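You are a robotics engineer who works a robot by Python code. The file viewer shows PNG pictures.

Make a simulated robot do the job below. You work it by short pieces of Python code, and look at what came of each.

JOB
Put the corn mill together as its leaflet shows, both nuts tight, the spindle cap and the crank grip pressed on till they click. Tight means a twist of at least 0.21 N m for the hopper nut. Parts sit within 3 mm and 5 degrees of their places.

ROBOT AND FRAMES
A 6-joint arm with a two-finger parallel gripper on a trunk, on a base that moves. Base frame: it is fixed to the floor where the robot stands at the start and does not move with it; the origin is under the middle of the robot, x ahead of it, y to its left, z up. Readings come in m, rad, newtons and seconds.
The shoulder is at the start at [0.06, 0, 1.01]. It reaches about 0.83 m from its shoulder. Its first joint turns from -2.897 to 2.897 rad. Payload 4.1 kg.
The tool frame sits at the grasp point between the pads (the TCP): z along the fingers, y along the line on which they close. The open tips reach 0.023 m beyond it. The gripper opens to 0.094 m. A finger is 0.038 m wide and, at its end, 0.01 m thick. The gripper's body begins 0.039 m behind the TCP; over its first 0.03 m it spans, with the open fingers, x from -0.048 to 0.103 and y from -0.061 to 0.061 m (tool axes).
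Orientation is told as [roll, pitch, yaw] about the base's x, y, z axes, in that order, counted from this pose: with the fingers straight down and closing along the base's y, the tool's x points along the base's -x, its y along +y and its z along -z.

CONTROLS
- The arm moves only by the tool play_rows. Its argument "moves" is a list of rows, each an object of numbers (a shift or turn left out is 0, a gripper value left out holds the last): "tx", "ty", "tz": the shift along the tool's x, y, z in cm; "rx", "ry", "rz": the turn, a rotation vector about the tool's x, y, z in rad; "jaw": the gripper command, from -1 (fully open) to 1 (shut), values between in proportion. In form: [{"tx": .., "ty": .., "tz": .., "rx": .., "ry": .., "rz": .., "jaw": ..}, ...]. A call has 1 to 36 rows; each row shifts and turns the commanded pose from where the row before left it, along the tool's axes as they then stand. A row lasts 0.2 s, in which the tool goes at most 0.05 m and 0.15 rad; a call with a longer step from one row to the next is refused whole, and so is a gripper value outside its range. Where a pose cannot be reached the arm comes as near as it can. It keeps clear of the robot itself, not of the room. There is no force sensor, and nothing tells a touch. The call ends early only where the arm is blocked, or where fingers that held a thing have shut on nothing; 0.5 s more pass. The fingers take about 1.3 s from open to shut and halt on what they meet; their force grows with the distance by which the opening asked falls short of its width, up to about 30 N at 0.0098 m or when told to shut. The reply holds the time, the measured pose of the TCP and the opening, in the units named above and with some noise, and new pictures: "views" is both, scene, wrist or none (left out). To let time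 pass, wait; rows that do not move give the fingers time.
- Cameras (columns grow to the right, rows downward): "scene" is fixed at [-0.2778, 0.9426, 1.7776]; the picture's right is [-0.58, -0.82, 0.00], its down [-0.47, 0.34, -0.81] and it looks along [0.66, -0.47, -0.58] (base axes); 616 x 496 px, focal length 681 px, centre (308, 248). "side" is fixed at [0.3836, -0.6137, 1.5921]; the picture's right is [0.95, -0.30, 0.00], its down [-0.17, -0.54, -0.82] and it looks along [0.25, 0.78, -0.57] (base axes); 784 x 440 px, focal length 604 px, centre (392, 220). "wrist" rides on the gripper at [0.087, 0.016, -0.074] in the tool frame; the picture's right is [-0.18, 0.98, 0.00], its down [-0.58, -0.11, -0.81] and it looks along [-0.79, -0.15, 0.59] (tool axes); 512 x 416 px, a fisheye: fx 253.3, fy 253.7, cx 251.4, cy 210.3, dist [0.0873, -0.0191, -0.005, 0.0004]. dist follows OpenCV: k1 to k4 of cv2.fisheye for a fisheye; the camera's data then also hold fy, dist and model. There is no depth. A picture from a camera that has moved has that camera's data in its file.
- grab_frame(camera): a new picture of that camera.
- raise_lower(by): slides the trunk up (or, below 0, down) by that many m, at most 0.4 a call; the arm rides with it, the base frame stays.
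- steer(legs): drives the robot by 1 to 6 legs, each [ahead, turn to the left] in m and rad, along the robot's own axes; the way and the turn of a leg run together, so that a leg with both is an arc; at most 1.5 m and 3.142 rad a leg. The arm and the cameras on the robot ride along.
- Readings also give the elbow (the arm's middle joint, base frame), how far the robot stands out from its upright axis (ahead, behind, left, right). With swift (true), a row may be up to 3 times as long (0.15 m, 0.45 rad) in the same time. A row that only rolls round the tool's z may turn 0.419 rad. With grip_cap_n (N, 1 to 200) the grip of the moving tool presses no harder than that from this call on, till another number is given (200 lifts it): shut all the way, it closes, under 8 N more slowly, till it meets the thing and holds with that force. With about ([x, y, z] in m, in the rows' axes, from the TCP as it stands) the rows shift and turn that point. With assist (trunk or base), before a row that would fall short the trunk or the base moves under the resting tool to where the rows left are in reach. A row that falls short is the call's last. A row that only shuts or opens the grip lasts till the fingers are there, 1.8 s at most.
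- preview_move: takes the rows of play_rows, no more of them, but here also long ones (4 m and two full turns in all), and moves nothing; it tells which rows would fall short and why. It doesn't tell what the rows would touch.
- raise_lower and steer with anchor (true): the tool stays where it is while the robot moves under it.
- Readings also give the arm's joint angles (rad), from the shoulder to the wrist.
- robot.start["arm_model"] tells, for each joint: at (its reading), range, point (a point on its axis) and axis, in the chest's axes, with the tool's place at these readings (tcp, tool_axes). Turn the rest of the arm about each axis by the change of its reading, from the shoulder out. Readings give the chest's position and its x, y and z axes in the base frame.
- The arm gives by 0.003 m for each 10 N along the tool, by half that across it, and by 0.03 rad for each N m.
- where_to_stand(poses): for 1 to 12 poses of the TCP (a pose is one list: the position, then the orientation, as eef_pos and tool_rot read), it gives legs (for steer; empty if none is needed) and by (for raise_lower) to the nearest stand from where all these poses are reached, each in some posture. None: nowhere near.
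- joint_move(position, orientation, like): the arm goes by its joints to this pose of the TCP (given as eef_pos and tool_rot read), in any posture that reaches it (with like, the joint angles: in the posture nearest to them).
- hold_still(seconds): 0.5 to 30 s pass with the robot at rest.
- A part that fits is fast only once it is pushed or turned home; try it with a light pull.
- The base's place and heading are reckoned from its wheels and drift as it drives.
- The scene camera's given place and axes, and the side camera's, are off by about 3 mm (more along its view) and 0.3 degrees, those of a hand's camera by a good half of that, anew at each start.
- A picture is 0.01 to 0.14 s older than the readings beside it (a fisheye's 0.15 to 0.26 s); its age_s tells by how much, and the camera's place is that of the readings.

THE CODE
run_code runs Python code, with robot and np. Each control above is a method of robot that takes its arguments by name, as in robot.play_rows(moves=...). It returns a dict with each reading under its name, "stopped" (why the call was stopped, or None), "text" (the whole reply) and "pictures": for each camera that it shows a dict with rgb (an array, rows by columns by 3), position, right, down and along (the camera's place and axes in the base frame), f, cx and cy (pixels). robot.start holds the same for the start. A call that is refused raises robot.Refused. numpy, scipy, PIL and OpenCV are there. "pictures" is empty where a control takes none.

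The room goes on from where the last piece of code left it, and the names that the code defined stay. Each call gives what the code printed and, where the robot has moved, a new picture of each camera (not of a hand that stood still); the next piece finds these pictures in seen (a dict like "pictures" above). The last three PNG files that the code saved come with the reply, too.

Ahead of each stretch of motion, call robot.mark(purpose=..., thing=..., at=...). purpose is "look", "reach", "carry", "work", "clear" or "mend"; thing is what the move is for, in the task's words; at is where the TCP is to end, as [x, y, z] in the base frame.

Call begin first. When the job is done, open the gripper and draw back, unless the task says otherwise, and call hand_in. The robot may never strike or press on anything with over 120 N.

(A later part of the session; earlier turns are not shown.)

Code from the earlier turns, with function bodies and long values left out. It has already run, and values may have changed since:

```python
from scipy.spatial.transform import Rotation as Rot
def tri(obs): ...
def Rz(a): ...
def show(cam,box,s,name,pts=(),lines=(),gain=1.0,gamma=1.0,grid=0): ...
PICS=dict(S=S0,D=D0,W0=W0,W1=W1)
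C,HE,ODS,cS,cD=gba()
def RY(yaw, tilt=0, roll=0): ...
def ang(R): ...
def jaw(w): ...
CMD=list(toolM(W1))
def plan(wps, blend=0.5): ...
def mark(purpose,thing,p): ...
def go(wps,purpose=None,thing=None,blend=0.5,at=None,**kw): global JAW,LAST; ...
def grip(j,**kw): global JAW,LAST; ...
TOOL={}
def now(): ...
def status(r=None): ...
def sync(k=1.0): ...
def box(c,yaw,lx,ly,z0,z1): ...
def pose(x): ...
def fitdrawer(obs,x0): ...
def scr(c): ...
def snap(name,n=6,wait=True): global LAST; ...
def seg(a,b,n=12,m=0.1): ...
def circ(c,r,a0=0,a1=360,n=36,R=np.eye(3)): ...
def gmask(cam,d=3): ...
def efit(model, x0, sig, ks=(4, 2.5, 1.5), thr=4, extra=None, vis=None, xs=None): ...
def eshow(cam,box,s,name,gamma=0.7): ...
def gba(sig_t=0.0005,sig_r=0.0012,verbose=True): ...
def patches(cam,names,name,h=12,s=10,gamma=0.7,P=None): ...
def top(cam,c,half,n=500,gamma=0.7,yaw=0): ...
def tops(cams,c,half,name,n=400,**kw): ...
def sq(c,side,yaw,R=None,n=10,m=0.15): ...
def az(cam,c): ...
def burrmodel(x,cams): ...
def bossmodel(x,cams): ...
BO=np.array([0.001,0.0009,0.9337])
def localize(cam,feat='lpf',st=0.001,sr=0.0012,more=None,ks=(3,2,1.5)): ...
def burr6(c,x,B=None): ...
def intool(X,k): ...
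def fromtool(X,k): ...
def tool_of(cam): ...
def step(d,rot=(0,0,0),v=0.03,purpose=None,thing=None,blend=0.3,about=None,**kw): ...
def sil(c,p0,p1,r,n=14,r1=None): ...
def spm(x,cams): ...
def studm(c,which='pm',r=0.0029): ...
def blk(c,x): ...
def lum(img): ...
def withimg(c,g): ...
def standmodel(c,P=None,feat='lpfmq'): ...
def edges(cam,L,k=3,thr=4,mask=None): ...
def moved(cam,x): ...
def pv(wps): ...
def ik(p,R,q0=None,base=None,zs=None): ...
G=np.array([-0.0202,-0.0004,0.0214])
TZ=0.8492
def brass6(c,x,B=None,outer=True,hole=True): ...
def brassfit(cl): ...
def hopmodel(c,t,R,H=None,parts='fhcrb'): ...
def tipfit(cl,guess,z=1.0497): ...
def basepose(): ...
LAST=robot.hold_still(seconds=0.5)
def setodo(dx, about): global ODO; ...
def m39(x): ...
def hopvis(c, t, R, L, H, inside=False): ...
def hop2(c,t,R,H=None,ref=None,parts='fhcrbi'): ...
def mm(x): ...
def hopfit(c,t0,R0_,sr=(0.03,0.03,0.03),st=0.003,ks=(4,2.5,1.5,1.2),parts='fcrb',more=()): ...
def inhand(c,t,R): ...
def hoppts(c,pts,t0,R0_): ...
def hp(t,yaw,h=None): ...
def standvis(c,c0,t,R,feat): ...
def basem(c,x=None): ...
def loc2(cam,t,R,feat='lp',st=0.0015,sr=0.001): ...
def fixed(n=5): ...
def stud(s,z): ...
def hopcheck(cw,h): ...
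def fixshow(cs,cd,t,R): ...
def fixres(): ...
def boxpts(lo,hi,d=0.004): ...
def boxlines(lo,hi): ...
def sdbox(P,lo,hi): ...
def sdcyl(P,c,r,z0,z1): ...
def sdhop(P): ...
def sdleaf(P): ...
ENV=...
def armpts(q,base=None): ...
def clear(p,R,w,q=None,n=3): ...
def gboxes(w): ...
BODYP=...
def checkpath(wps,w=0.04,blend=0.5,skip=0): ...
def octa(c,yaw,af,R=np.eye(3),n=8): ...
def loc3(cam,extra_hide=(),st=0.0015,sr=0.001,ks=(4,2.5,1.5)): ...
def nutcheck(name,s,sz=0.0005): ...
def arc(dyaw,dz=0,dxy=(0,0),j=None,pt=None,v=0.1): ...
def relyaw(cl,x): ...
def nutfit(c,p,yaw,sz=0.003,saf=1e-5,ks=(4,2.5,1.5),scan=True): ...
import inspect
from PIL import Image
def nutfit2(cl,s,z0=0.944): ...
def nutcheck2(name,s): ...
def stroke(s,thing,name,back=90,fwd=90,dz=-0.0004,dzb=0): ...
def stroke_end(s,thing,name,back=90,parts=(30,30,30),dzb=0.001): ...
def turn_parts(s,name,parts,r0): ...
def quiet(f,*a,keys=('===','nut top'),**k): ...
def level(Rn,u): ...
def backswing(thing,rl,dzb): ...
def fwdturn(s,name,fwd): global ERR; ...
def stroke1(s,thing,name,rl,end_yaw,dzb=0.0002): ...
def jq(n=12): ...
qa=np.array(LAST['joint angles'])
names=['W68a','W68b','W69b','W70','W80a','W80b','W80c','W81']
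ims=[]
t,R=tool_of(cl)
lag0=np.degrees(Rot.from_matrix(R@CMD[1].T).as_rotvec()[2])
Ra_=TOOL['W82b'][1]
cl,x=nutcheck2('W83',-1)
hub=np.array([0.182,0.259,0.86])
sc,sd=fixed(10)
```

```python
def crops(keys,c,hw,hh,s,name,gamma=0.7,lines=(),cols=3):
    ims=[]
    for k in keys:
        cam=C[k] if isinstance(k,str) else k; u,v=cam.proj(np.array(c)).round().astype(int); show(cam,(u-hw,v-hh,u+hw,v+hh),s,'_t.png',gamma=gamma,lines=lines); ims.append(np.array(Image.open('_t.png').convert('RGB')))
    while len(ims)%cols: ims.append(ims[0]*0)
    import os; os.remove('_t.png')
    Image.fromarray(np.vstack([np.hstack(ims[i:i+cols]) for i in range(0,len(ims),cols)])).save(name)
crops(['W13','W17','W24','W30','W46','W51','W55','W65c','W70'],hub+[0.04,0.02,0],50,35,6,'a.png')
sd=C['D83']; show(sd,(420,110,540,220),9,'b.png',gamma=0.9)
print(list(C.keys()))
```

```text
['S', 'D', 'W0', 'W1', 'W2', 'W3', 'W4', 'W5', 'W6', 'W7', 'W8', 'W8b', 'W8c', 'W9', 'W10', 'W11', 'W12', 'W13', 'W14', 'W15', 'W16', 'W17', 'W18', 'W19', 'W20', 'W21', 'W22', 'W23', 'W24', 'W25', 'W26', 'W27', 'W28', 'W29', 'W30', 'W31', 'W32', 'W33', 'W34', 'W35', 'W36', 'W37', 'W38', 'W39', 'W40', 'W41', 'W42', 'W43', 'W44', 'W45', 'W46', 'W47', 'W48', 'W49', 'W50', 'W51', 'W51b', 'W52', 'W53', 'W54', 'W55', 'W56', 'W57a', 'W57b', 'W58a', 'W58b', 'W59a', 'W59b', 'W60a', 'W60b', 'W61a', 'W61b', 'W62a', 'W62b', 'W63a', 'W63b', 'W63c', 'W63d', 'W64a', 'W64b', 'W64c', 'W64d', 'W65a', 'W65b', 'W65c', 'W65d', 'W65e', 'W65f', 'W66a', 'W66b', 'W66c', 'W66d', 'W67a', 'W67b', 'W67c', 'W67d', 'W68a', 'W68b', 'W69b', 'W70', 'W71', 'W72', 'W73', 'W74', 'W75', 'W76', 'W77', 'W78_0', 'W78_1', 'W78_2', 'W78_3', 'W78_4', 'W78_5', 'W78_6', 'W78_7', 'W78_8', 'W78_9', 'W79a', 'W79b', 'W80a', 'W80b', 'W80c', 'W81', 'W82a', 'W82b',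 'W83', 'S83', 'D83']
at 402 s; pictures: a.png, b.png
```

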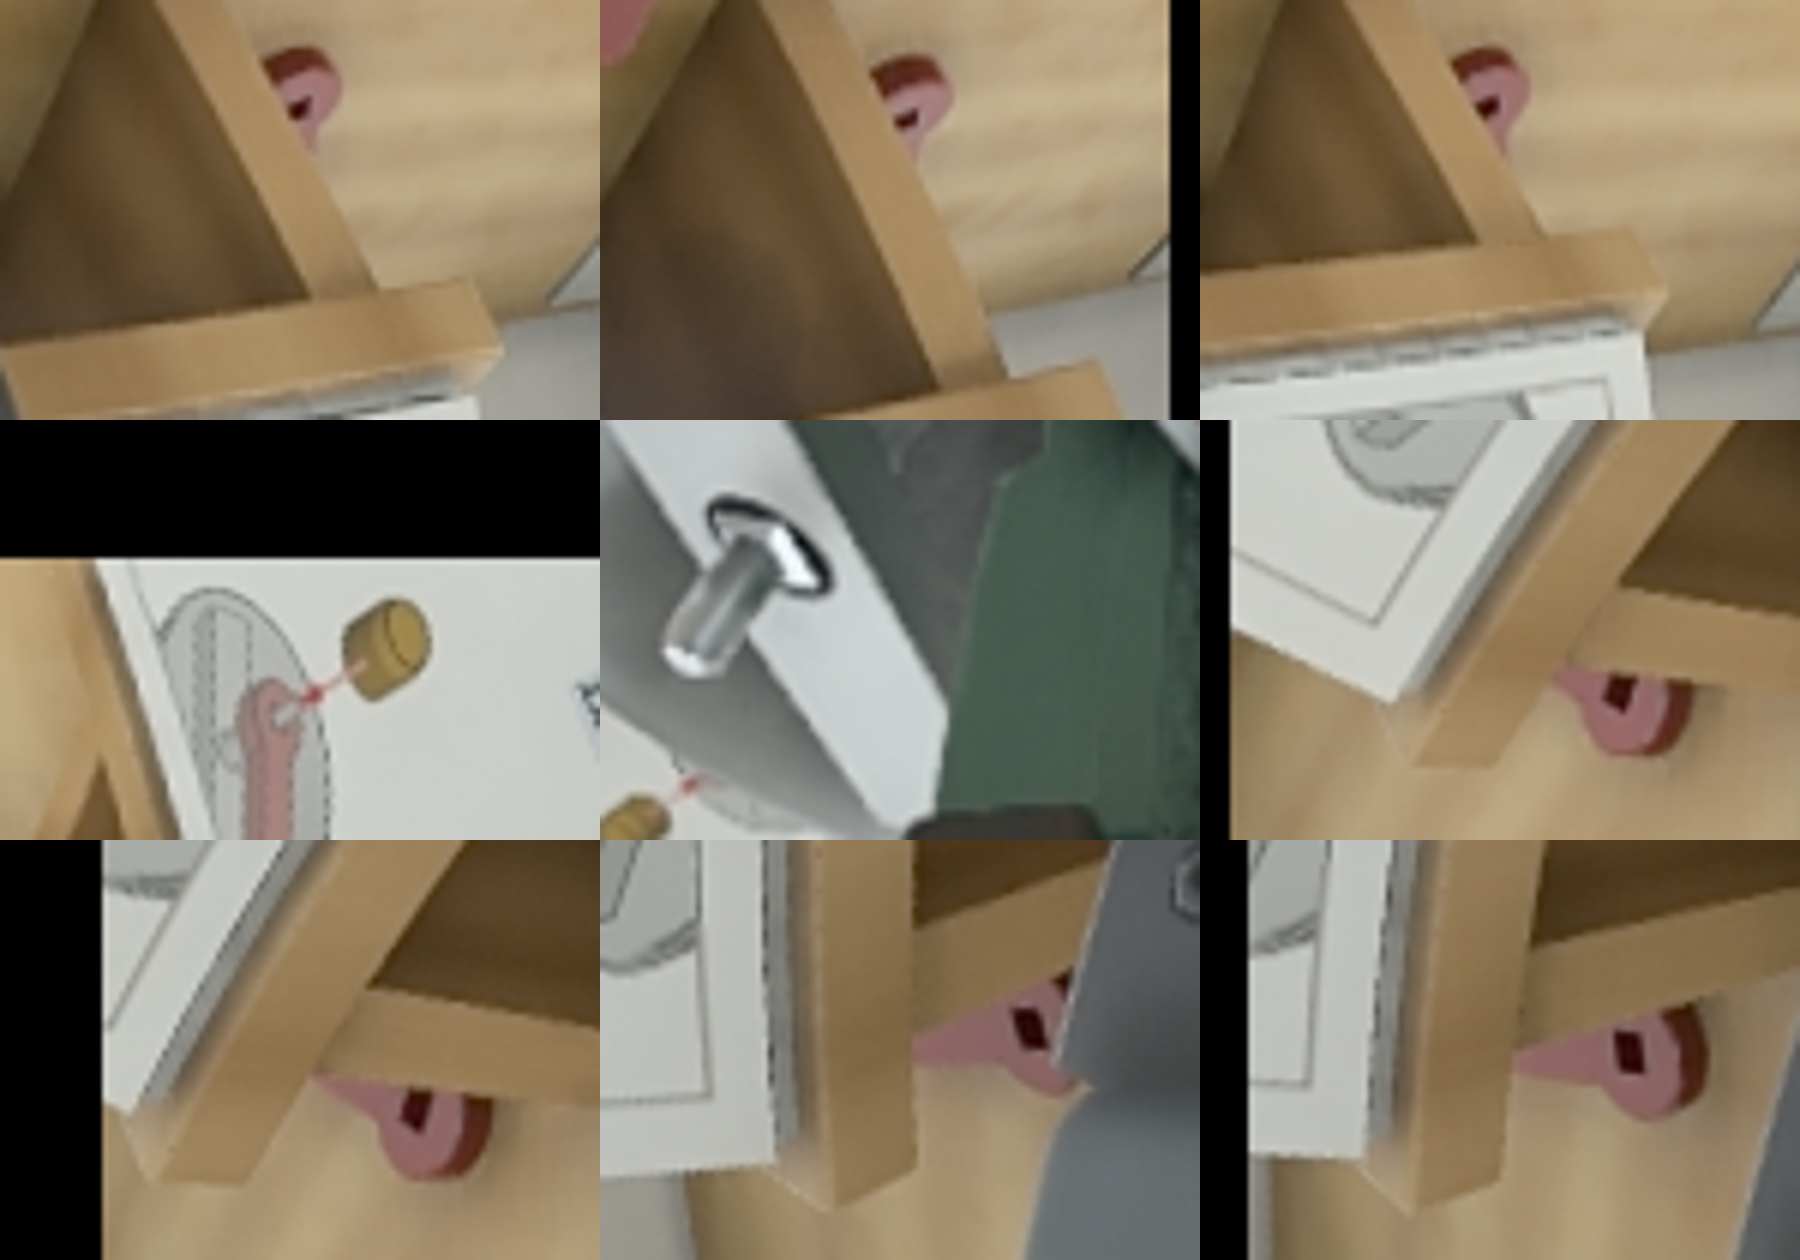

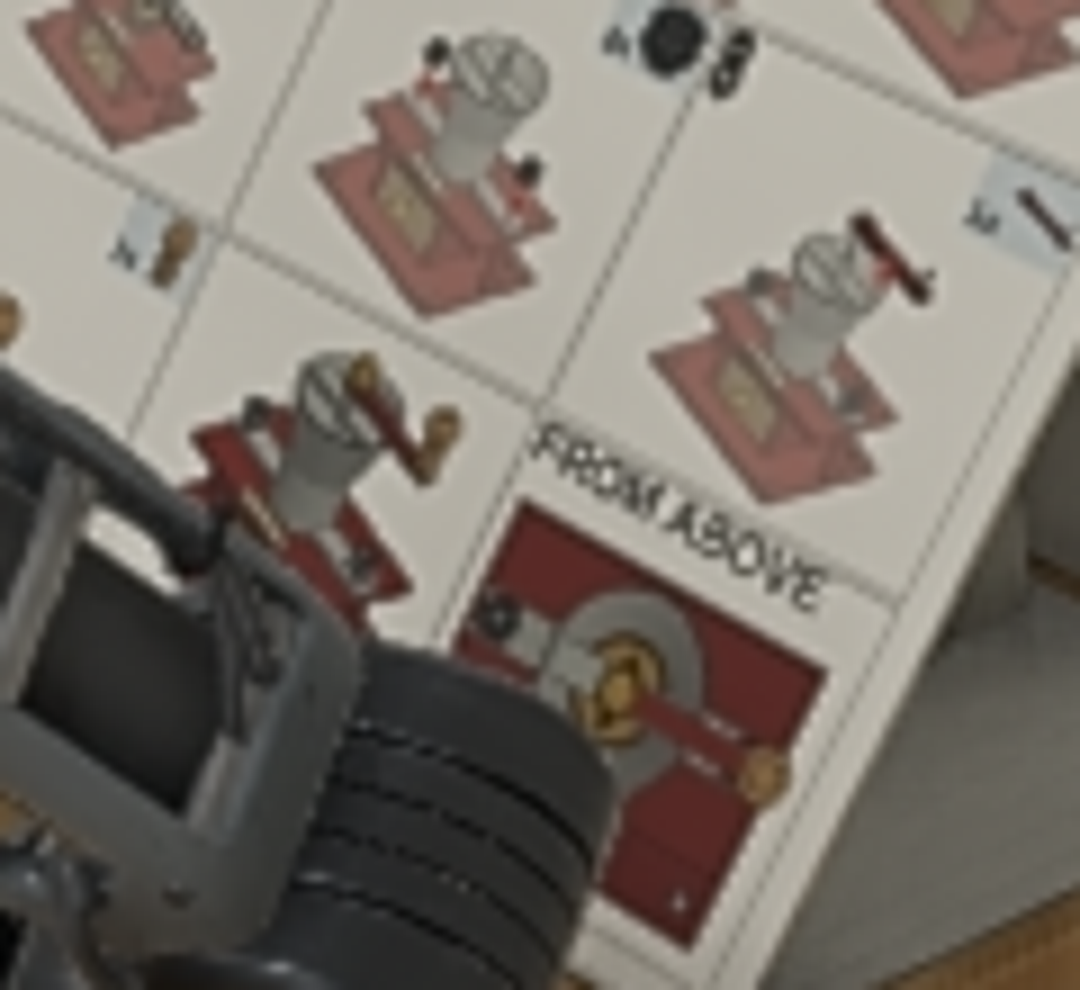

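```python
sc=C['S83']; u=lambda a,b:np.array([75+a/10,300+b/10])
for z in (0.855,0.857,0.859):
    print(z,'hub',sc.onz(u(692,324),z),'pinbase',sc.onz(u(178,265),z),'endL',sc.onz(u(130,283),z),'endR',sc.onz(u(165,236),z))
c70=loc3(C['W70'],[(stud(1,0.943),0.018)]); uv=C['W70'].proj(hub+[0.04,0.02,0]).round()-[50,35]+np.array([1630-1200,1053-840])/6
for z in (0.855,0.857,0.859): print(c70.onz(uv,z))
print(BODYP.min(0),BODYP.max(0),len(BODYP))
import PIL.ImageDraw as ID
im=Image.new('RGB',(1200,700),'white'); d=ID.Draw(im)
P=np.vstack([BODYP]+[boxpts(*b) for b in gboxes(0.03)[1]])
for p in P:
    d.ellipse([300+p[0]*2000-1,600+p[2]*2000-1,300+p[0]*2000+1,600+p[2]*2000+1],fill='black'); d.ellipse([900+p[1]*2000-1,600+p[2]*2000-1,900+p[1]*2000+1,600+p[2]*2000+1],fill='blue')
im.save('a.png')
```

```text
0.855 hub [0.1879 0.2547 0.855 ] pinbase [0.2854 0.3017 0.855 ] endL [0.289  0.3109 0.855 ] endR [0.2944 0.2974 0.855 ]
0.857 hub [0.1861 0.2561 0.857 ] pinbase [0.2833 0.303  0.857 ] endL [0.287  0.3121 0.857 ] endR [0.2923 0.2987 0.857 ]
0.859 hub [0.1843 0.2575 0.859 ] pinbase [0.2813 0.3043 0.859 ] endL [0.2849 0.3134 0.859 ] endR [0.2902 0.3    0.859 ]
loc [-0.02 -1.19 -0.85  1.08 -0.13 -0.66] n 114 rms 0.28 [0.16 0.12 0.12]
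[0.1872 0.2609 0.855 ]
[0.1853 0.2593 0.857 ]
[0.1833 0.2577 0.859 ]
[-0.0597 -0.0599 -0.2366] [ 0.115   0.0598 -0.039 ] 5026
at 402 s; pictures: a.png
```

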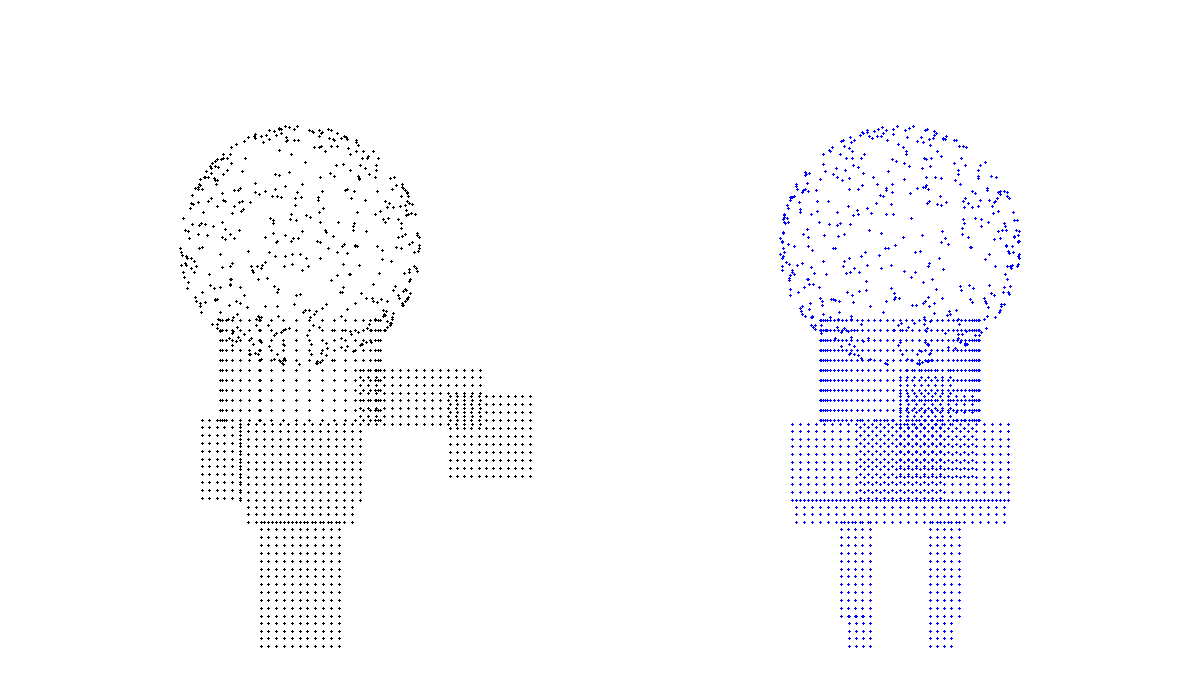

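```python
def crankL(h,R,P,full=True):
    # h: hub top centre; R: x along arm; P=[r,w,L,Lp,side]
    T=lambda *p:h+R@np.array(p); r,w,L,Lp,sd_=P[:5]
    out=[circ(h,r,40,320,28,R),seg(T(0.018,w/2,0),T(L,w/2,0),24,0.03),seg(T(0.018,-w/2,0),T(L,-w/2,0),24,0.03),seg(T(L,-w/2,0),T(L,w/2,0),6)]
    return out+(sq(h,sd_,0,R,5,0.25) if full else [])
CP=np.array([0.015,0.015,0.116,0.108,0.009]); hub=np.array([0.184,0.2576,0.859]); cdir=25.8
shelfL=[np.array([[0.118,0.0,0.96],[0.118,0.223,0.96],[0.32,0.223,0.96],[0.32,0.223,0.943],[0.118,0.223,0.943],[0.118,0,0.943]]),np.array([[0.123,0,0.963],[0.123,0.21,0.963],[0.274,0.21,1.223],[0.274,0,1.223]]),np.array([[0.125,0.21,0.943],[0.125,0.21,TZ],[0.32,0.21,TZ]]),np.array([[0.325,0.2,TZ],[0.325,0.45,TZ]])]
show(sc,(40,120,260,440),4,'a.png',lines=crankL(hub,Rz(np.radians(cdir)),CP)+shelfL,gamma=0.8)
show(c70,(0,120,160,416),4,'b.png',lines=crankL(hub,Rz(np.radians(cdir)),CP)+[np.vstack([seg(L[i],L[i+1],20,0) for i in range(len(L)-1)]) for L in shelfL],gamma=0.8)
print('lid',sc.onz(np.array([196,367.]),0.87),'lunch leaflet',sc.onz(np.array([92,405.]),TZ))
q=[-0.5,1.0,0,0.8,-0.5,1.0,-2.5]
for d in (0.035,0.05,0.06):
  for tilt in (-35,-45,-52,-60):
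    for yaw in (150,160,170,180):
        Rn=RY(yaw,tilt); g=hub+Rz(np.radians(cdir))@[d,0,0]; g[2]=TZ+0.002; p=g-Rn@G; q,e=ik(p,Rn,[-0.6,1.0,0,1,-1.2,0.6,-1.5]); print(d,tilt,yaw,q,e,[c for c in clear(p,Rn,0.05,q,5) if c[0]!='table'][:4])
```

```text
lid [0.0269 0.2764 0.87  ] lunch leaflet [0.1298 0.4375 0.8492]
0.035 -35 150 [-0.53  1.16  0.    0.76 -0.64  1.   -1.79] 0.0 [('shelf', 3.1), ('leaf', 37.4), ('wall', 55.2), ('arm-leaf', 57.2)]
0.035 -35 160 [-0.51  1.08  0.    0.9  -0.63  0.84 -1.92] 0.0 [('shelf', -0.9), ('leaf', 34.1), ('arm-leaf', 45.7), ('wall', 50.5)]
0.035 -35 170 [-0.49  1.03  0.    1.   -0.59  0.7  -2.09] 0.0 [('shelf', -3.6), ('leaf', 25.1), ('arm-leaf', 32.6), ('arm-shelf', 40.3)]
0.035 -35 180 [-0.47  0.99  0.    1.07 -0.5   0.58 -2.32] 0.0 [('shelf', -5.6), ('leaf', 10.5), ('arm-leaf', 20.8), ('arm-shelf', 32.0)]
0.035 -45 150 [-0.57  1.11  0.    0.9  -0.9   0.94 -1.56] 0.0 [('shelf', 10.9), ('leaf', 36.3), ('wall', 66.6), ('arm-shelf', 69.1)]
0.035 -45 160 [-0.55  1.03  0.    1.05 -0.95  0.75 -1.62] 0.0 [('shelf', 4.7), ('leaf', 31.6), ('arm-shelf', 55.6), ('arm-leaf', 63.3)]
0.035 -45 170 [-0.52  0.97  0.    1.17 -0.98  0.58 -1.7 ] 0.0 [('shelf', -0.7), ('leaf', 27.3), ('arm-shelf', 36.4), ('arm-leaf', 44.0)]
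0.035 -45 180 [-0.49  0.93  0.    1.25 -0.98  0.42 -1.84] 0.0 [('shelf', -5.6), ('leaf', 19.8), ('arm-shelf', 21.3), ('arm-leaf', 27.9)]
0.035 -52 150 [-0.6   1.11  0.    0.97 -1.08  0.94 -1.39] 0.0 [('shelf', 16.6), ('leaf', 37.2), ('wall', 69.7), ('arm-shelf', 75.1)]
0.035 -52 160 [-0.57  1.02  0.    1.13 -1.18  0.75 -1.39] 0.0 [('shelf', 9.2), ('leaf', 31.3), ('arm-shelf', 56.5), ('arm-leaf', 68.7)]
0.035 -52 170 [-0.54  0.96  0.    1.25 -1.3   0.57 -1.39] 0.0 [('shelf', 1.7), ('leaf', 24.8), ('arm-shelf', 37.9), ('arm-leaf', 49.8)]
0.035 -52 180 [-0.51  0.91  0.    1.34 -1.45  0.4  -1.37] 0.0 [('shelf', -5.6), ('leaf', 21.8), ('arm-shelf', 24.8), ('arm-leaf', 35.7)]
0.035 -60 150 [-0.62  1.11  0.    1.02 -1.28  0.97 -1.21] 0.0 [('shelf', 20.1), ('leaf', 40.9), ('arm-table', 70.7), ('wall', 73.5)]
0.035 -60 160 [-0.6   1.03  0.    1.19 -1.44  0.79 -1.15] 0.0 [('shelf', 15.3), ('leaf', 34.6), ('arm-table', 67.2), ('arm-shelf', 68.0)]
0.035 -60 170 [-0.57  0.96  0.    1.32 -1.63  0.63 -1.06] 0.0 [('shelf', 5.2), ('leaf', 22.6), ('arm-shelf', 50.9), ('arm-leaf', 63.8)]
0.035 -60 180 [-0.52  0.91  0.    1.42 -1.91  0.48 -0.91] 0.0 [('shelf', -5.6), ('leaf', 18.9), ('arm-shelf', 28.8), ('arm-leaf', 40.7)]
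0.05 -35 150 [-0.53  1.27  0.    0.54 -0.6   1.08 -1.87] 0.0 [('shelf', 9.3), ('wall', 41.7), ('leaf', 50.5), ('arm-leaf', 58.0)]
0.05 -35 160 [-0.51  1.16  0.    0.74 -0.59  0.9  -1.98] 0.0 [('shelf', 5.1), ('wall', 37.0), ('leaf', 42.1), ('arm-leaf', 47.2)]
0.05 -35 170 [-0.49  1.1   0.    0.87 -0.55  0.75 -2.14] 0.0 [('shelf', 2.5), ('leaf', 27.7), ('arm-leaf', 33.6), ('wall', 34.1)]
0.05 -35 180 [-0.47  1.05  0.    0.95 -0.46  0.63 -2.36] 0.0 [('shelf', 1.0), ('leaf', 12.3), ('arm-leaf', 22.3), ('wall', 33.1)]
0.05 -45 150 [-0.57  1.19  0.    0.74 -0.86  0.98 -1.63] 0.0 [('shelf', 16.8), ('leaf', 49.4), ('wall', 53.1), ('arm-shelf', 71.8)]
0.05 -45 160 [-0.55  1.1   0.    0.93 -0.9   0.79 -1.69] 0.0 [('shelf', 10.8), ('leaf', 44.4), ('wall', 56.5), ('arm-shelf', 56.9)]
0.05 -45 170 [-0.52  1.03  0.    1.06 -0.92  0.61 -1.78] 0.0 [('shelf', 5.3), ('leaf', 36.6), ('arm-shelf', 39.0), ('arm-leaf', 45.1)]
0.05 -45 180 [-0.49  0.98  0.    1.15 -0.9   0.45 -1.93] 0.0 [('shelf', 1.0), ('leaf', 18.1), ('arm-shelf', 23.2), ('arm-leaf', 27.2)]
0.05 -52 150 [-0.59  1.18  0.    0.83 -1.04  0.96 -1.46] 0.0 [('shelf', 22.5), ('leaf', 47.9), ('wall', 56.2), ('arm-shelf', 71.8)]
0.05 -52 160 [-0.57  1.08  0.    1.02 -1.13  0.77 -1.46] 0.0 [('shelf', 15.2), ('leaf', 42.7), ('arm-shelf', 58.6), ('wall', 59.8)]
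0.05 -52 170 [-0.54  1.01  0.    1.15 -1.24  0.58 -1.47] 0.0 [('shelf', 7.9), ('leaf', 37.6), ('arm-shelf', 39.5), ('arm-leaf', 51.3)]
0.05 -52 180 [-0.51  0.96  0.    1.25 -1.35  0.41 -1.48] 0.0 [('shelf', 1.0), ('leaf', 21.8), ('arm-shelf', 22.0), ('arm-leaf', 33.4)]
0.05 -60 150 [-0.62  1.18  0.    0.89 -1.24  0.99 -1.29] 0.0 [('shelf', 26.7), ('leaf', 51.8), ('wall', 60.0), ('arm-table', 68.3)]
0.05 -60 160 [-0.6   1.08  0.    1.09 -1.39  0.8  -1.22] 0.0 [('shelf', 20.9), ('leaf', 43.5), ('wall', 64.0), ('arm-table', 67.4)]
0.05 -60 170 [-0.56  1.01  0.    1.23 -1.57  0.63 -1.14] 0.0 [('shelf', 11.5), ('leaf', 34.1), ('arm-shelf', 44.7), ('arm-leaf', 57.9)]
0.05 -60 180 [-0.52  0.95  0.    1.33 -1.83  0.47 -1.  ] 0.0 [('shelf', 1.0), ('arm-shelf', 24.2), ('leaf', 28.5), ('arm-leaf', 36.7)]
0.06 -35 150 [-0.53  1.43  0.    0.22 -0.56  1.21 -1.96] 0.0014 [('shelf', 13.3), ('wall', 32.7), ('arm-leaf', 57.1), ('arm-shelf', 57.9)]
0.06 -35 160 [-0.51  1.23  0.    0.61 -0.56  0.96 -2.03] 0.0 [('shelf', 9.4), ('wall', 28.0), ('leaf', 45.6), ('arm-leaf', 47.3)]
0.06 -35 170 [-0.49  1.15  0.    0.76 -0.52  0.8  -2.18] 0.0 [('shelf', 6.6), ('wall', 25.1), ('leaf', 31.4), ('arm-leaf', 35.6)]
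0.06 -35 180 [-0.47  1.1   0.    0.86 -0.44  0.67 -2.39] 0.0 [('shelf', 5.3), ('leaf', 13.5), ('arm-leaf', 22.6), ('wall', 24.1)]
0.06 -45 150 [-0.57  1.26  0.    0.61 -0.83  1.02 -1.69] 0.0 [('shelf', 20.9), ('wall', 44.1), ('leaf', 57.6), ('arm-shelf', 71.0)]
0.06 -45 160 [-0.55  1.15  0.    0.84 -0.86  0.82 -1.74] 0.0 [('shelf', 14.9), ('wall', 47.5), ('leaf', 53.1), ('arm-shelf', 57.4)]
0.06 -45 170 [-0.52  1.07  0.    0.98 -0.88  0.63 -1.83] 0.0 [('shelf', 9.7), ('leaf', 38.6), ('arm-shelf', 42.4), ('arm-leaf', 46.4)]
0.06 -45 180 [-0.49  1.02  0.    1.08 -0.84  0.47 -1.99] 0.0 [('shelf', 5.3), ('leaf', 18.4), ('arm-shelf', 24.2), ('arm-leaf', 27.4)]
0.06 -52 150 [-0.59  1.23  0.    0.72 -1.01  0.99 -1.52] 0.0 [('shelf', 26.6), ('wall', 47.2), ('leaf', 55.5), ('arm-shelf', 73.8)]
0.06 -52 160 [-0.57  1.12  0.    0.94 -1.1   0.78 -1.51] 0.0 [('shelf', 19.2), ('wall', 50.8), ('leaf', 50.9), ('arm-shelf', 60.5)]
0.06 -52 170 [-0.54  1.05  0.    1.08 -1.19  0.59 -1.53] 0.0 [('shelf', 12.1), ('arm-shelf', 41.0), ('leaf', 43.4), ('arm-leaf', 52.3)]
0.06 -52 180 [-0.51  0.99  0.    1.18 -1.28  0.41 -1.55] 0.0 [('shelf', 5.3), ('leaf', 21.7), ('arm-shelf', 24.0), ('arm-leaf', 34.6)]
0.06 -60 150 [-0.62  1.23  0.    0.79 -1.21  1.   -1.34] 0.0 [('shelf', 31.0), ('wall', 51.0), ('leaf', 59.1), ('arm-table', 68.8)]
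0.06 -60 160 [-0.59  1.12  0.    1.01 -1.35  0.8  -1.27] 0.0 [('shelf', 24.6), ('leaf', 50.9), ('wall', 55.0), ('arm-shelf', 64.4)]
0.06 -60 170 [-0.56  1.04  0.    1.17 -1.53  0.62 -1.19] 0.0 [('shelf', 15.6), ('leaf', 42.6), ('arm-shelf', 45.5), ('arm-leaf', 58.5)]
0.06 -60 180 [-0.52  0.98  0.    1.27 -1.77  0.46 -1.06] 0.0 [('shelf', 5.3), ('arm-shelf', 22.8), ('leaf', 26.0), ('arm-leaf', 35.6)]
at 402 s; pictures: a.png, b.png
```

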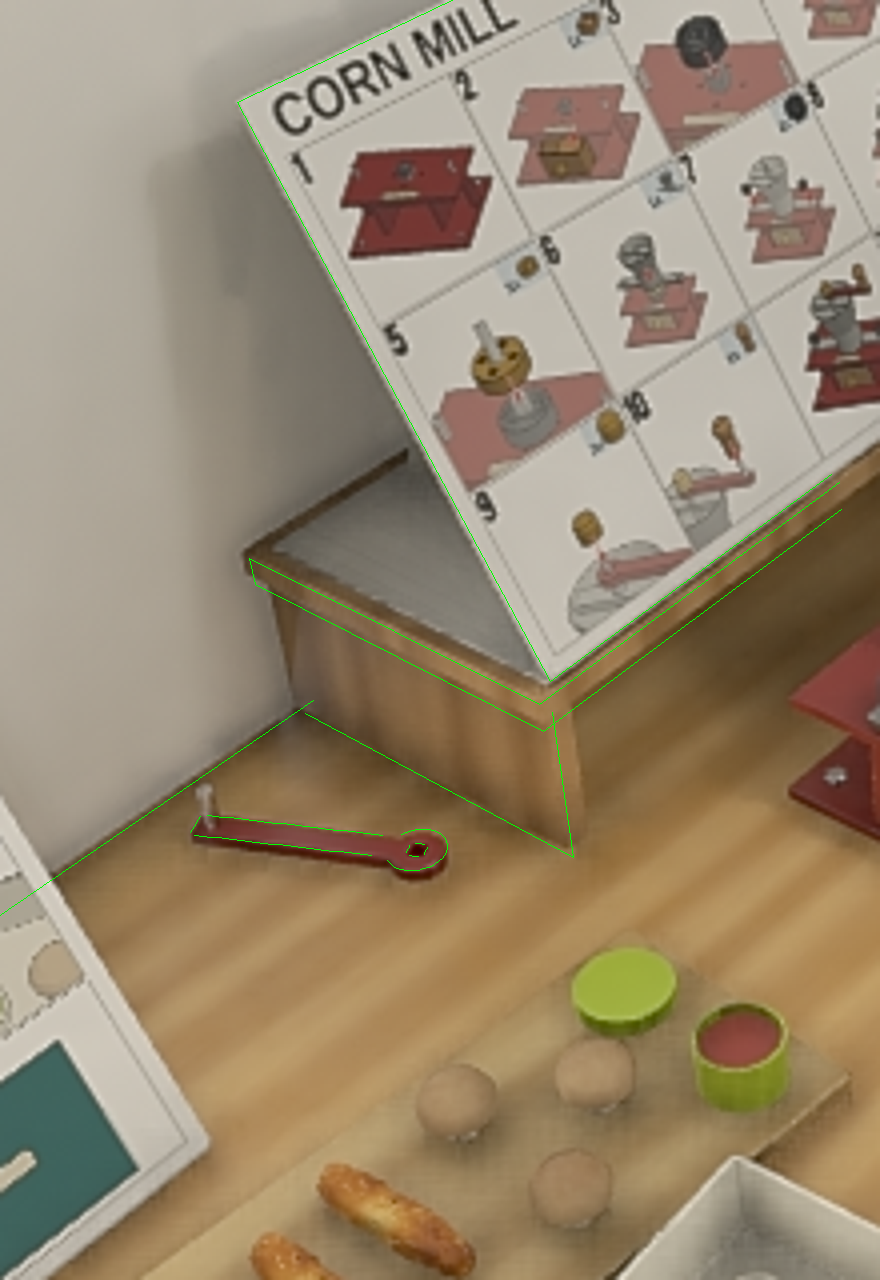

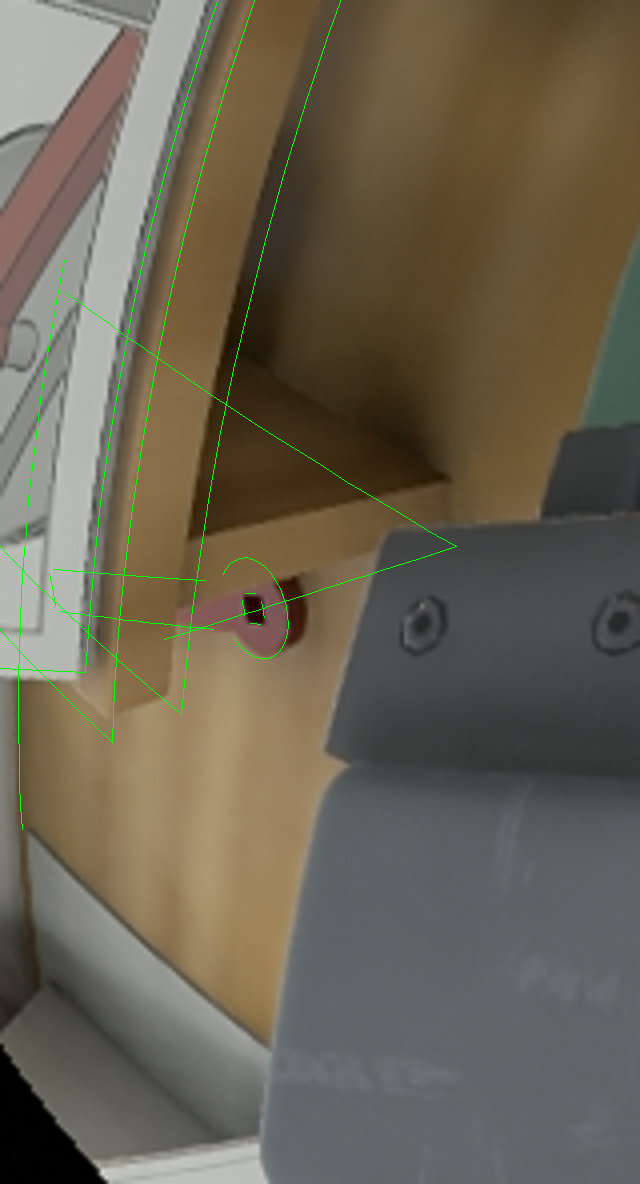

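```python
Ua=lambda a,b:np.array([40+a/4,120+b/4]); Ub=lambda a,b:np.array([0+a/4,120+b/4])
print('shelf top corner',tri([(sc,Ua(541,697)),(c70,Ub(106,717))]))
print('shelf low corner',tri([(sc,Ua(546,724)),(c70,Ub(172,697))]))
print('panel foot',tri([(sc,Ua(570,851)),(c70,Ub(452,528))]), sc.onz(Ua(570,851),TZ))
def boxd(lo,hi):
    lo=np.array(lo);hi=np.array(hi)
    def f(P):
        d=np.maximum(lo-P,P-hi); return np.linalg.norm(np.maximum(d,0),axis=1)+np.minimum(d.max(1),0)
    return f
ENV['lleaf']=boxd([0.12,0.43,0.8],[0.4,0.9,1.15]); ENV['lunch']=boxd([-0.25,0.2,0.8],[0.08,0.7,0.915]); ENV['spindle']=boxd([-0.007,-0.007,0.95],[0.009,0.009,1.05])
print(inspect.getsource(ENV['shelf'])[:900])
sync(1.0); p0=CMD[0]
WA=[(p0+[0,-0.018,0.027],RY(-87,-51),0.1),((-0.012,-0.125,1.04),RY(-70,-42),0.15),((-0.02,-0.075,1.088),RY(-42,-32),0.18),((-0.015,-0.005,1.095),RY(-10,-24),0.15)]
checkpath(WA,0.045,0.5,skip=2)
```

```text
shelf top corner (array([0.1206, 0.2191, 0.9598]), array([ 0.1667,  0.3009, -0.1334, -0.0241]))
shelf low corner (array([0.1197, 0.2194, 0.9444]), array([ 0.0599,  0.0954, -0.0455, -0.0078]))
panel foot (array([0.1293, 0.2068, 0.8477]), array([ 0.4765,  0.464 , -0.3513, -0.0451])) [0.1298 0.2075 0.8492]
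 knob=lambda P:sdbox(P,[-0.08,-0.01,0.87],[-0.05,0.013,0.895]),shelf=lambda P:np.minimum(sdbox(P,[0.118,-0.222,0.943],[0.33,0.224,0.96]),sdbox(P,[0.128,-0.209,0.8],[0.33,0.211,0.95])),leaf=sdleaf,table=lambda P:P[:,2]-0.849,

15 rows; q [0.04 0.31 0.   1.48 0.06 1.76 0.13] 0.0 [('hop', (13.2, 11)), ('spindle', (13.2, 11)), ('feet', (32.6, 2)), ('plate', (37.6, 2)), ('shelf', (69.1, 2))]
at 402 s; pictures: none, as the robot has not moved
```

```python
WA=[(p0+[0,-0.018,0.027],RY(-87,-51),0.1,jaw(0.05)),((-0.012,-0.125,1.045),RY(-70,-42),0.15),((-0.02,-0.075,1.10),RY(-42,-32),0.18),((-0.015,-0.005,1.10),RY(-8,-24),0.15)]
gC=hub+Rz(np.radians(cdir))@[0.047,0,0]; gC[2]=TZ+0.0017; Rc=RY(172,-52); pC=gC-Rc@G
if checkpath(WA,0.05,0.5,skip=2)>15:
    go(WA,'reach','crank',blend=0.5,at=pC)
    cw=snap('W84',8); c84=loc3(cw)
    ax=lambda z:np.r_[BO[:2],z]
    crops([c84],ax(1.035),45,45,10,'a.png',0.8,cols=1)
    crops([c84],ax(1.035),45,45,10,'b.png',0.8,lines=[circ(ax(1.049),0.003),circ(ax(1.0295),0.007)]+sq(ax(1.037),0.008,0,m=0)+sq(ax(1.0295),0.008,0,m=0),cols=1)
```

```text
15 rows; q [0.04 0.31 0.   1.47 0.04 1.78 0.11] 0.0 [('spindle', (20.9, 11)), ('hop', (21.0, 11)), ('feet', (34.7, 2)), ('plate', (39.2, 2)), ('shelf', (69.9, 2))]
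tool [-0.0167 -0.0032  1.1005] [ -7.81 -23.83   0.12] err mm [-1.66  1.79  0.48] deg [ 0.08 -0.18  0.14] spread [-0.7 -0.6 -0.6 -0.1 -0.6  0.7]
  stopped None grip 0.0497 q [0.035, 0.305, 0.0, 1.477, 0.045, 1.773, 0.106] trunk [-0.44, 0.15] t 405.2
tool [-0.0165 -0.0033  1.1004] [ -7.88 -23.84   0.12] err mm [-1.52  1.67  0.4 ] deg [ 0.09 -0.17  0.07] spread [-0.7 -0.5 -0.7 -0.2 -0.5  0.8]
loc [ 0.73 -0.73 -1.69 -0.4   0.46  1.25] n 106 rms 0.22 [0.22 0.24 0.2 ]
at 406 s; pictures: scene, wrist, side, a.png, b.png
```

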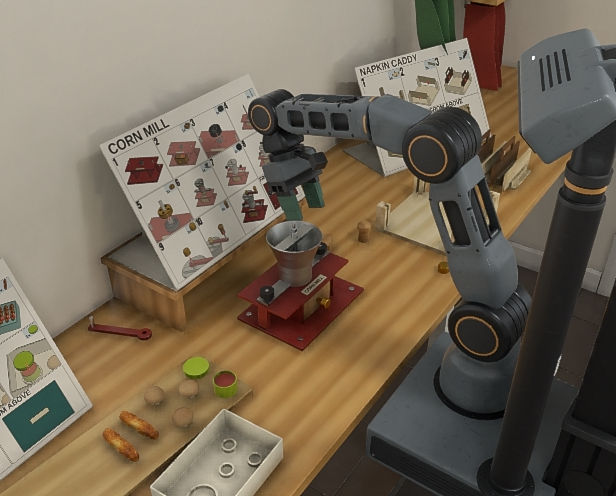

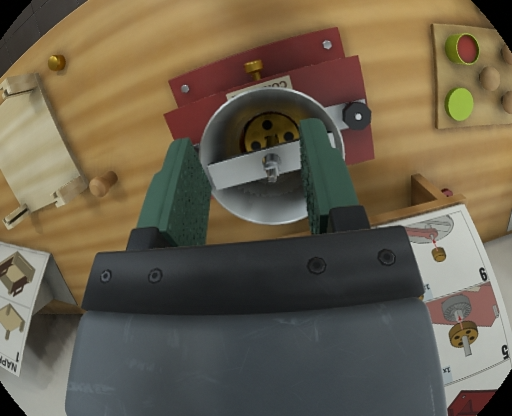

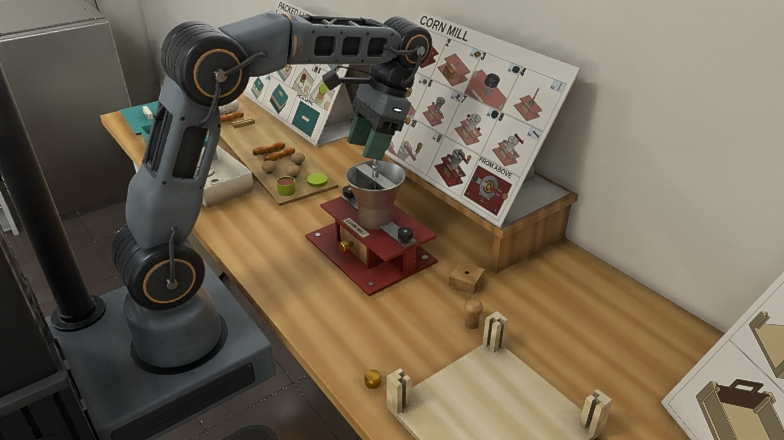

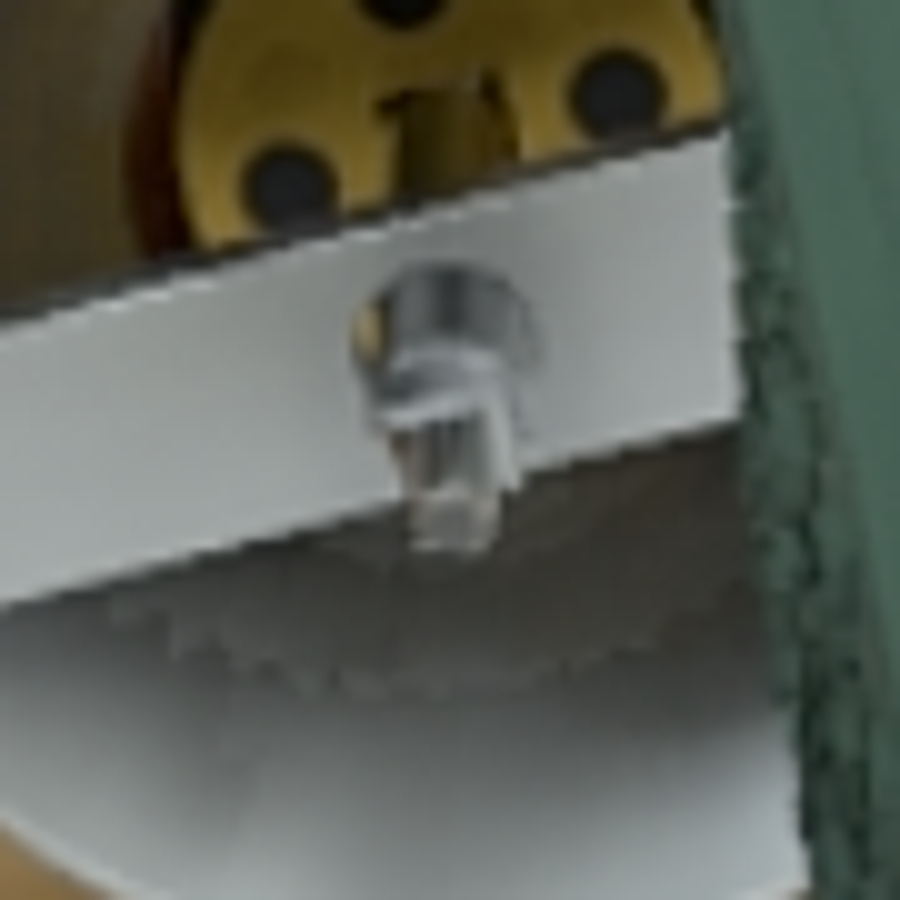

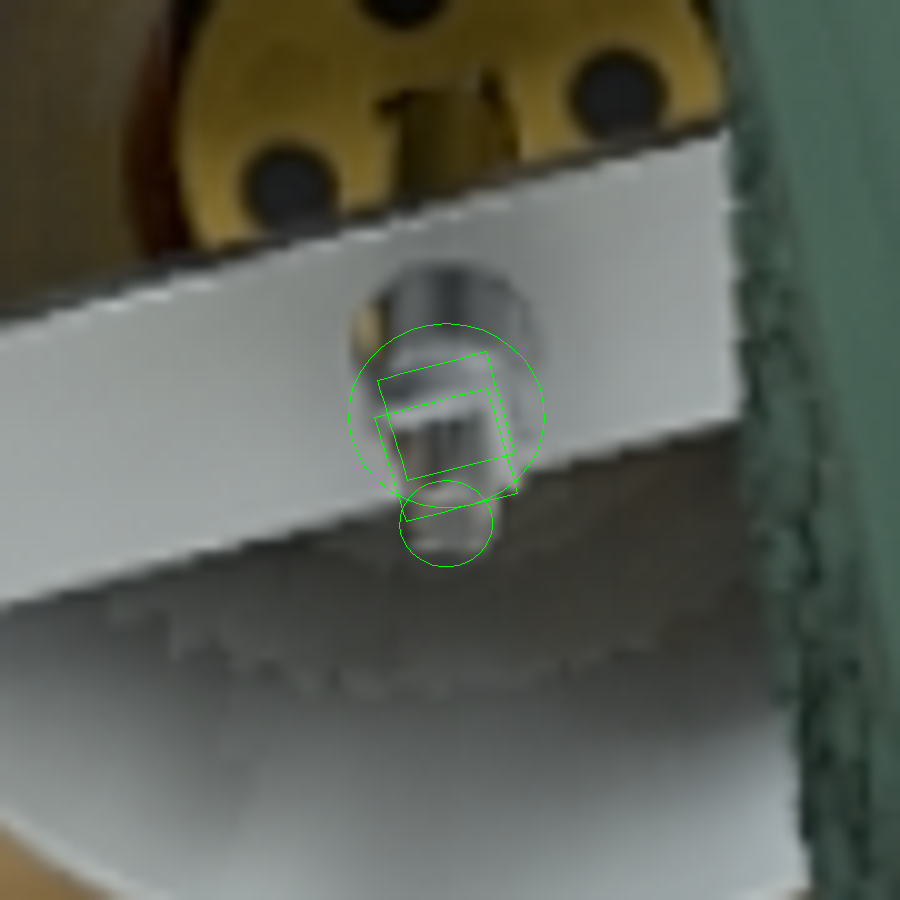

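```python
TIP=c84.onz(c84.proj(ax(1.035)).round()-45+np.array([452,521])/10,1.049); print('tip',TIP)
sync(1.0)
Rh=RY(165,-52); ph=gC+[-0.035,0.016,0.045]-Rh@G; print(ph)
WB=[((-0.005,0.10,1.105),RY(35,-24),0.2),((0.02,0.22,1.08),RY(85,-34),0.2),((0.09,0.30,1.02),RY(135,-46),0.2),(ph+[-0.03,0.008,0.03],RY(160,-52),0.15),(ph,Rh,0.09)]
checkpath(WB,0.05,0.5)
rows,path,_=plan(WB,0.5); q=None
for i,(p,R) in enumerate(path):
    q,e=ik(p,R,q)
    if i%2==0 or i>len(path)-6: print(i,p.round(3),ang(R),q,clear(p,R,0.05,q,4))
```

```text
tip [0.0009 0.0013 1.049 ]
[0.1869 0.2948 0.925 ]
26 rows; q [-0.61  0.88  0.    1.25 -1.17  0.72 -1.44] 0.0 [('spindle', (22.9, 1)), ('hop', (22.9, 2)), ('lunch', (23.5, 25)), ('shelf', (25.8, 25)), ('leaf', (37.1, 25)), ('table', (46.5, 25))]
0 [-0.016  0.001  1.101] [ -6.16 -23.84   0.12] [0.02 0.31 0.   1.48 0.04 1.77 0.09] [('spindle', 26.9), ('hop', 28.6), ('arm-table', 112.4), ('leaf', 145.3)]
2 [-0.013  0.031  1.102] [  6.17 -23.88   0.07] [-0.07  0.32  0.    1.45 -0.01  1.79 -0.03] [('hop', 22.9), ('spindle', 22.9), ('arm-table', 112.4), ('leaf', 143.1)]
4 [-0.008  0.07   1.104] [ 22.4  -23.94   0.02] [-0.2   0.35  0.    1.41 -0.08  1.8  -0.19] [('spindle', 39.7), ('hop', 41.4), ('arm-table', 112.4), ('leaf', 139.3)]
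6 [-0.003  0.109  1.102] [ 38.37 -24.9   -0.43] [-0.32  0.39  0.    1.35 -0.16  1.8  -0.35] [('hop', 62.0), ('spindle', 67.8), ('arm-table', 112.4), ('leaf', 134.5)]
8 [0.005 0.147 1.095] [ 53.97 -27.87  -1.19] [-0.43  0.46  0.    1.29 -0.25  1.81 -0.52] [('hop', 79.1), ('spindle', 100.9), ('arm-table', 112.4), ('leaf', 122.2)]
10 [0.013 0.185 1.087] [ 69.96 -31.15  -1.06] [-0.54  0.53  0.    1.22 -0.36  1.81 -0.7 ] [('hop', 105.9), ('arm-table', 112.4), ('leaf', 113.1), ('shelf', 120.3)]
12 [0.024 0.221 1.077] [ 86.06 -34.4   -0.64] [-0.62  0.6   0.    1.16 -0.47  1.77 -0.88] [('leaf', 98.3), ('lleaf', 100.2), ('shelf', 104.9), ('arm-lleaf', 109.6)]
14 [0.044 0.248 1.059] [101.32 -38.08  -1.53] [-0.68  0.66  0.    1.14 -0.59  1.66 -1.05] [('lleaf', 76.7), ('leaf', 80.2), ('arm-lleaf', 84.2), ('shelf', 86.3)]
16 [0.066 0.273 1.04 ] [117.05 -41.99  -1.6 ] [-0.73  0.7   0.    1.14 -0.71  1.51 -1.2 ] [('lleaf', 66.1), ('leaf', 70.0), ('arm-lleaf', 76.3), ('shelf', 82.3)]
18 [0.091 0.295 1.018] [133.49 -45.78  -0.64] [-0.75  0.73  0.    1.18 -0.83  1.32 -1.33] [('lleaf', 60.6), ('shelf', 67.5), ('leaf', 68.5), ('lunch', 73.0)]
20 [0.13  0.302 0.982] [149.38 -49.54  -0.49] [-0.71  0.77  0.    1.26 -0.99  1.04 -1.4 ] [('shelf', 37.7), ('leaf', 43.8), ('lunch', 51.3), ('lleaf', 52.2)]
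21 [0.149 0.302 0.963] [156.27 -51.07  -0.28] [-0.68  0.79  0.    1.28 -1.07  0.91 -1.41] [('shelf', 33.3), ('lunch', 41.6), ('leaf', 47.1), ('lleaf', 52.2)]
22 [0.165 0.3   0.947] [160.97 -51.86  -0.05] [-0.66  0.83  0.    1.28 -1.13  0.82 -1.42] [('lunch', 27.6), ('shelf', 32.8), ('leaf', 44.1), ('lleaf', 54.1)]
23 [0.177 0.297 0.935] [163.36 -52.     0.  ] [-0.63  0.86  0.    1.26 -1.16  0.76 -1.43] [('lunch', 24.9), ('shelf', 30.4), ('leaf', 39.7), ('table', 56.3)]
24 [0.184 0.296 0.928] [164.57 -52.     0.  ] [-0.62  0.87  0.    1.25 -1.17  0.73 -1.44] [('lunch', 23.9), ('shelf', 27.2), ('leaf', 37.3), ('table', 49.1)]
25 [0.187 0.295 0.925] [165. -52.   0.] [-0.61  0.88  0.    1.25 -1.17  0.72 -1.44] [('lunch', 23.5), ('shelf', 25.8), ('leaf', 37.1), ('table', 46.5)]
at 406 s; pictures: none, as the robot has not moved
```

```python
go(WB,'reach','crank',blend=0.5,at=pC)
cw=snap('W85',8)
show(cw,(130,20,400,280),4,'a.png',lines=crankL(hub,Rz(np.radians(cdir)),CP),gamma=0.7)
```

```text
tool [0.1871 0.2915 0.9237] [165.16 -51.71   0.44] err mm [ 0.2  -3.36 -1.3 ] deg [-0.19  0.36 -0.19] spread [-2.3 -1.4  0.1 -1.  -0.1  0.7]
  stopped None grip 0.0497 q [-0.611, 0.88, 0.0, 1.251, -1.164, 0.723, -1.449] trunk [-0.44, 0.15] t 411.7
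tool [0.1872 0.2915 0.9238] [165.15 -51.72   0.43] err mm [ 0.26 -3.31 -1.2 ] deg [-0.18  0.34 -0.19] spread [-2.2 -1.4  0.1 -0.9  0.2  1.1]
at 412 s; pictures: scene, wrist, side, a.png
```

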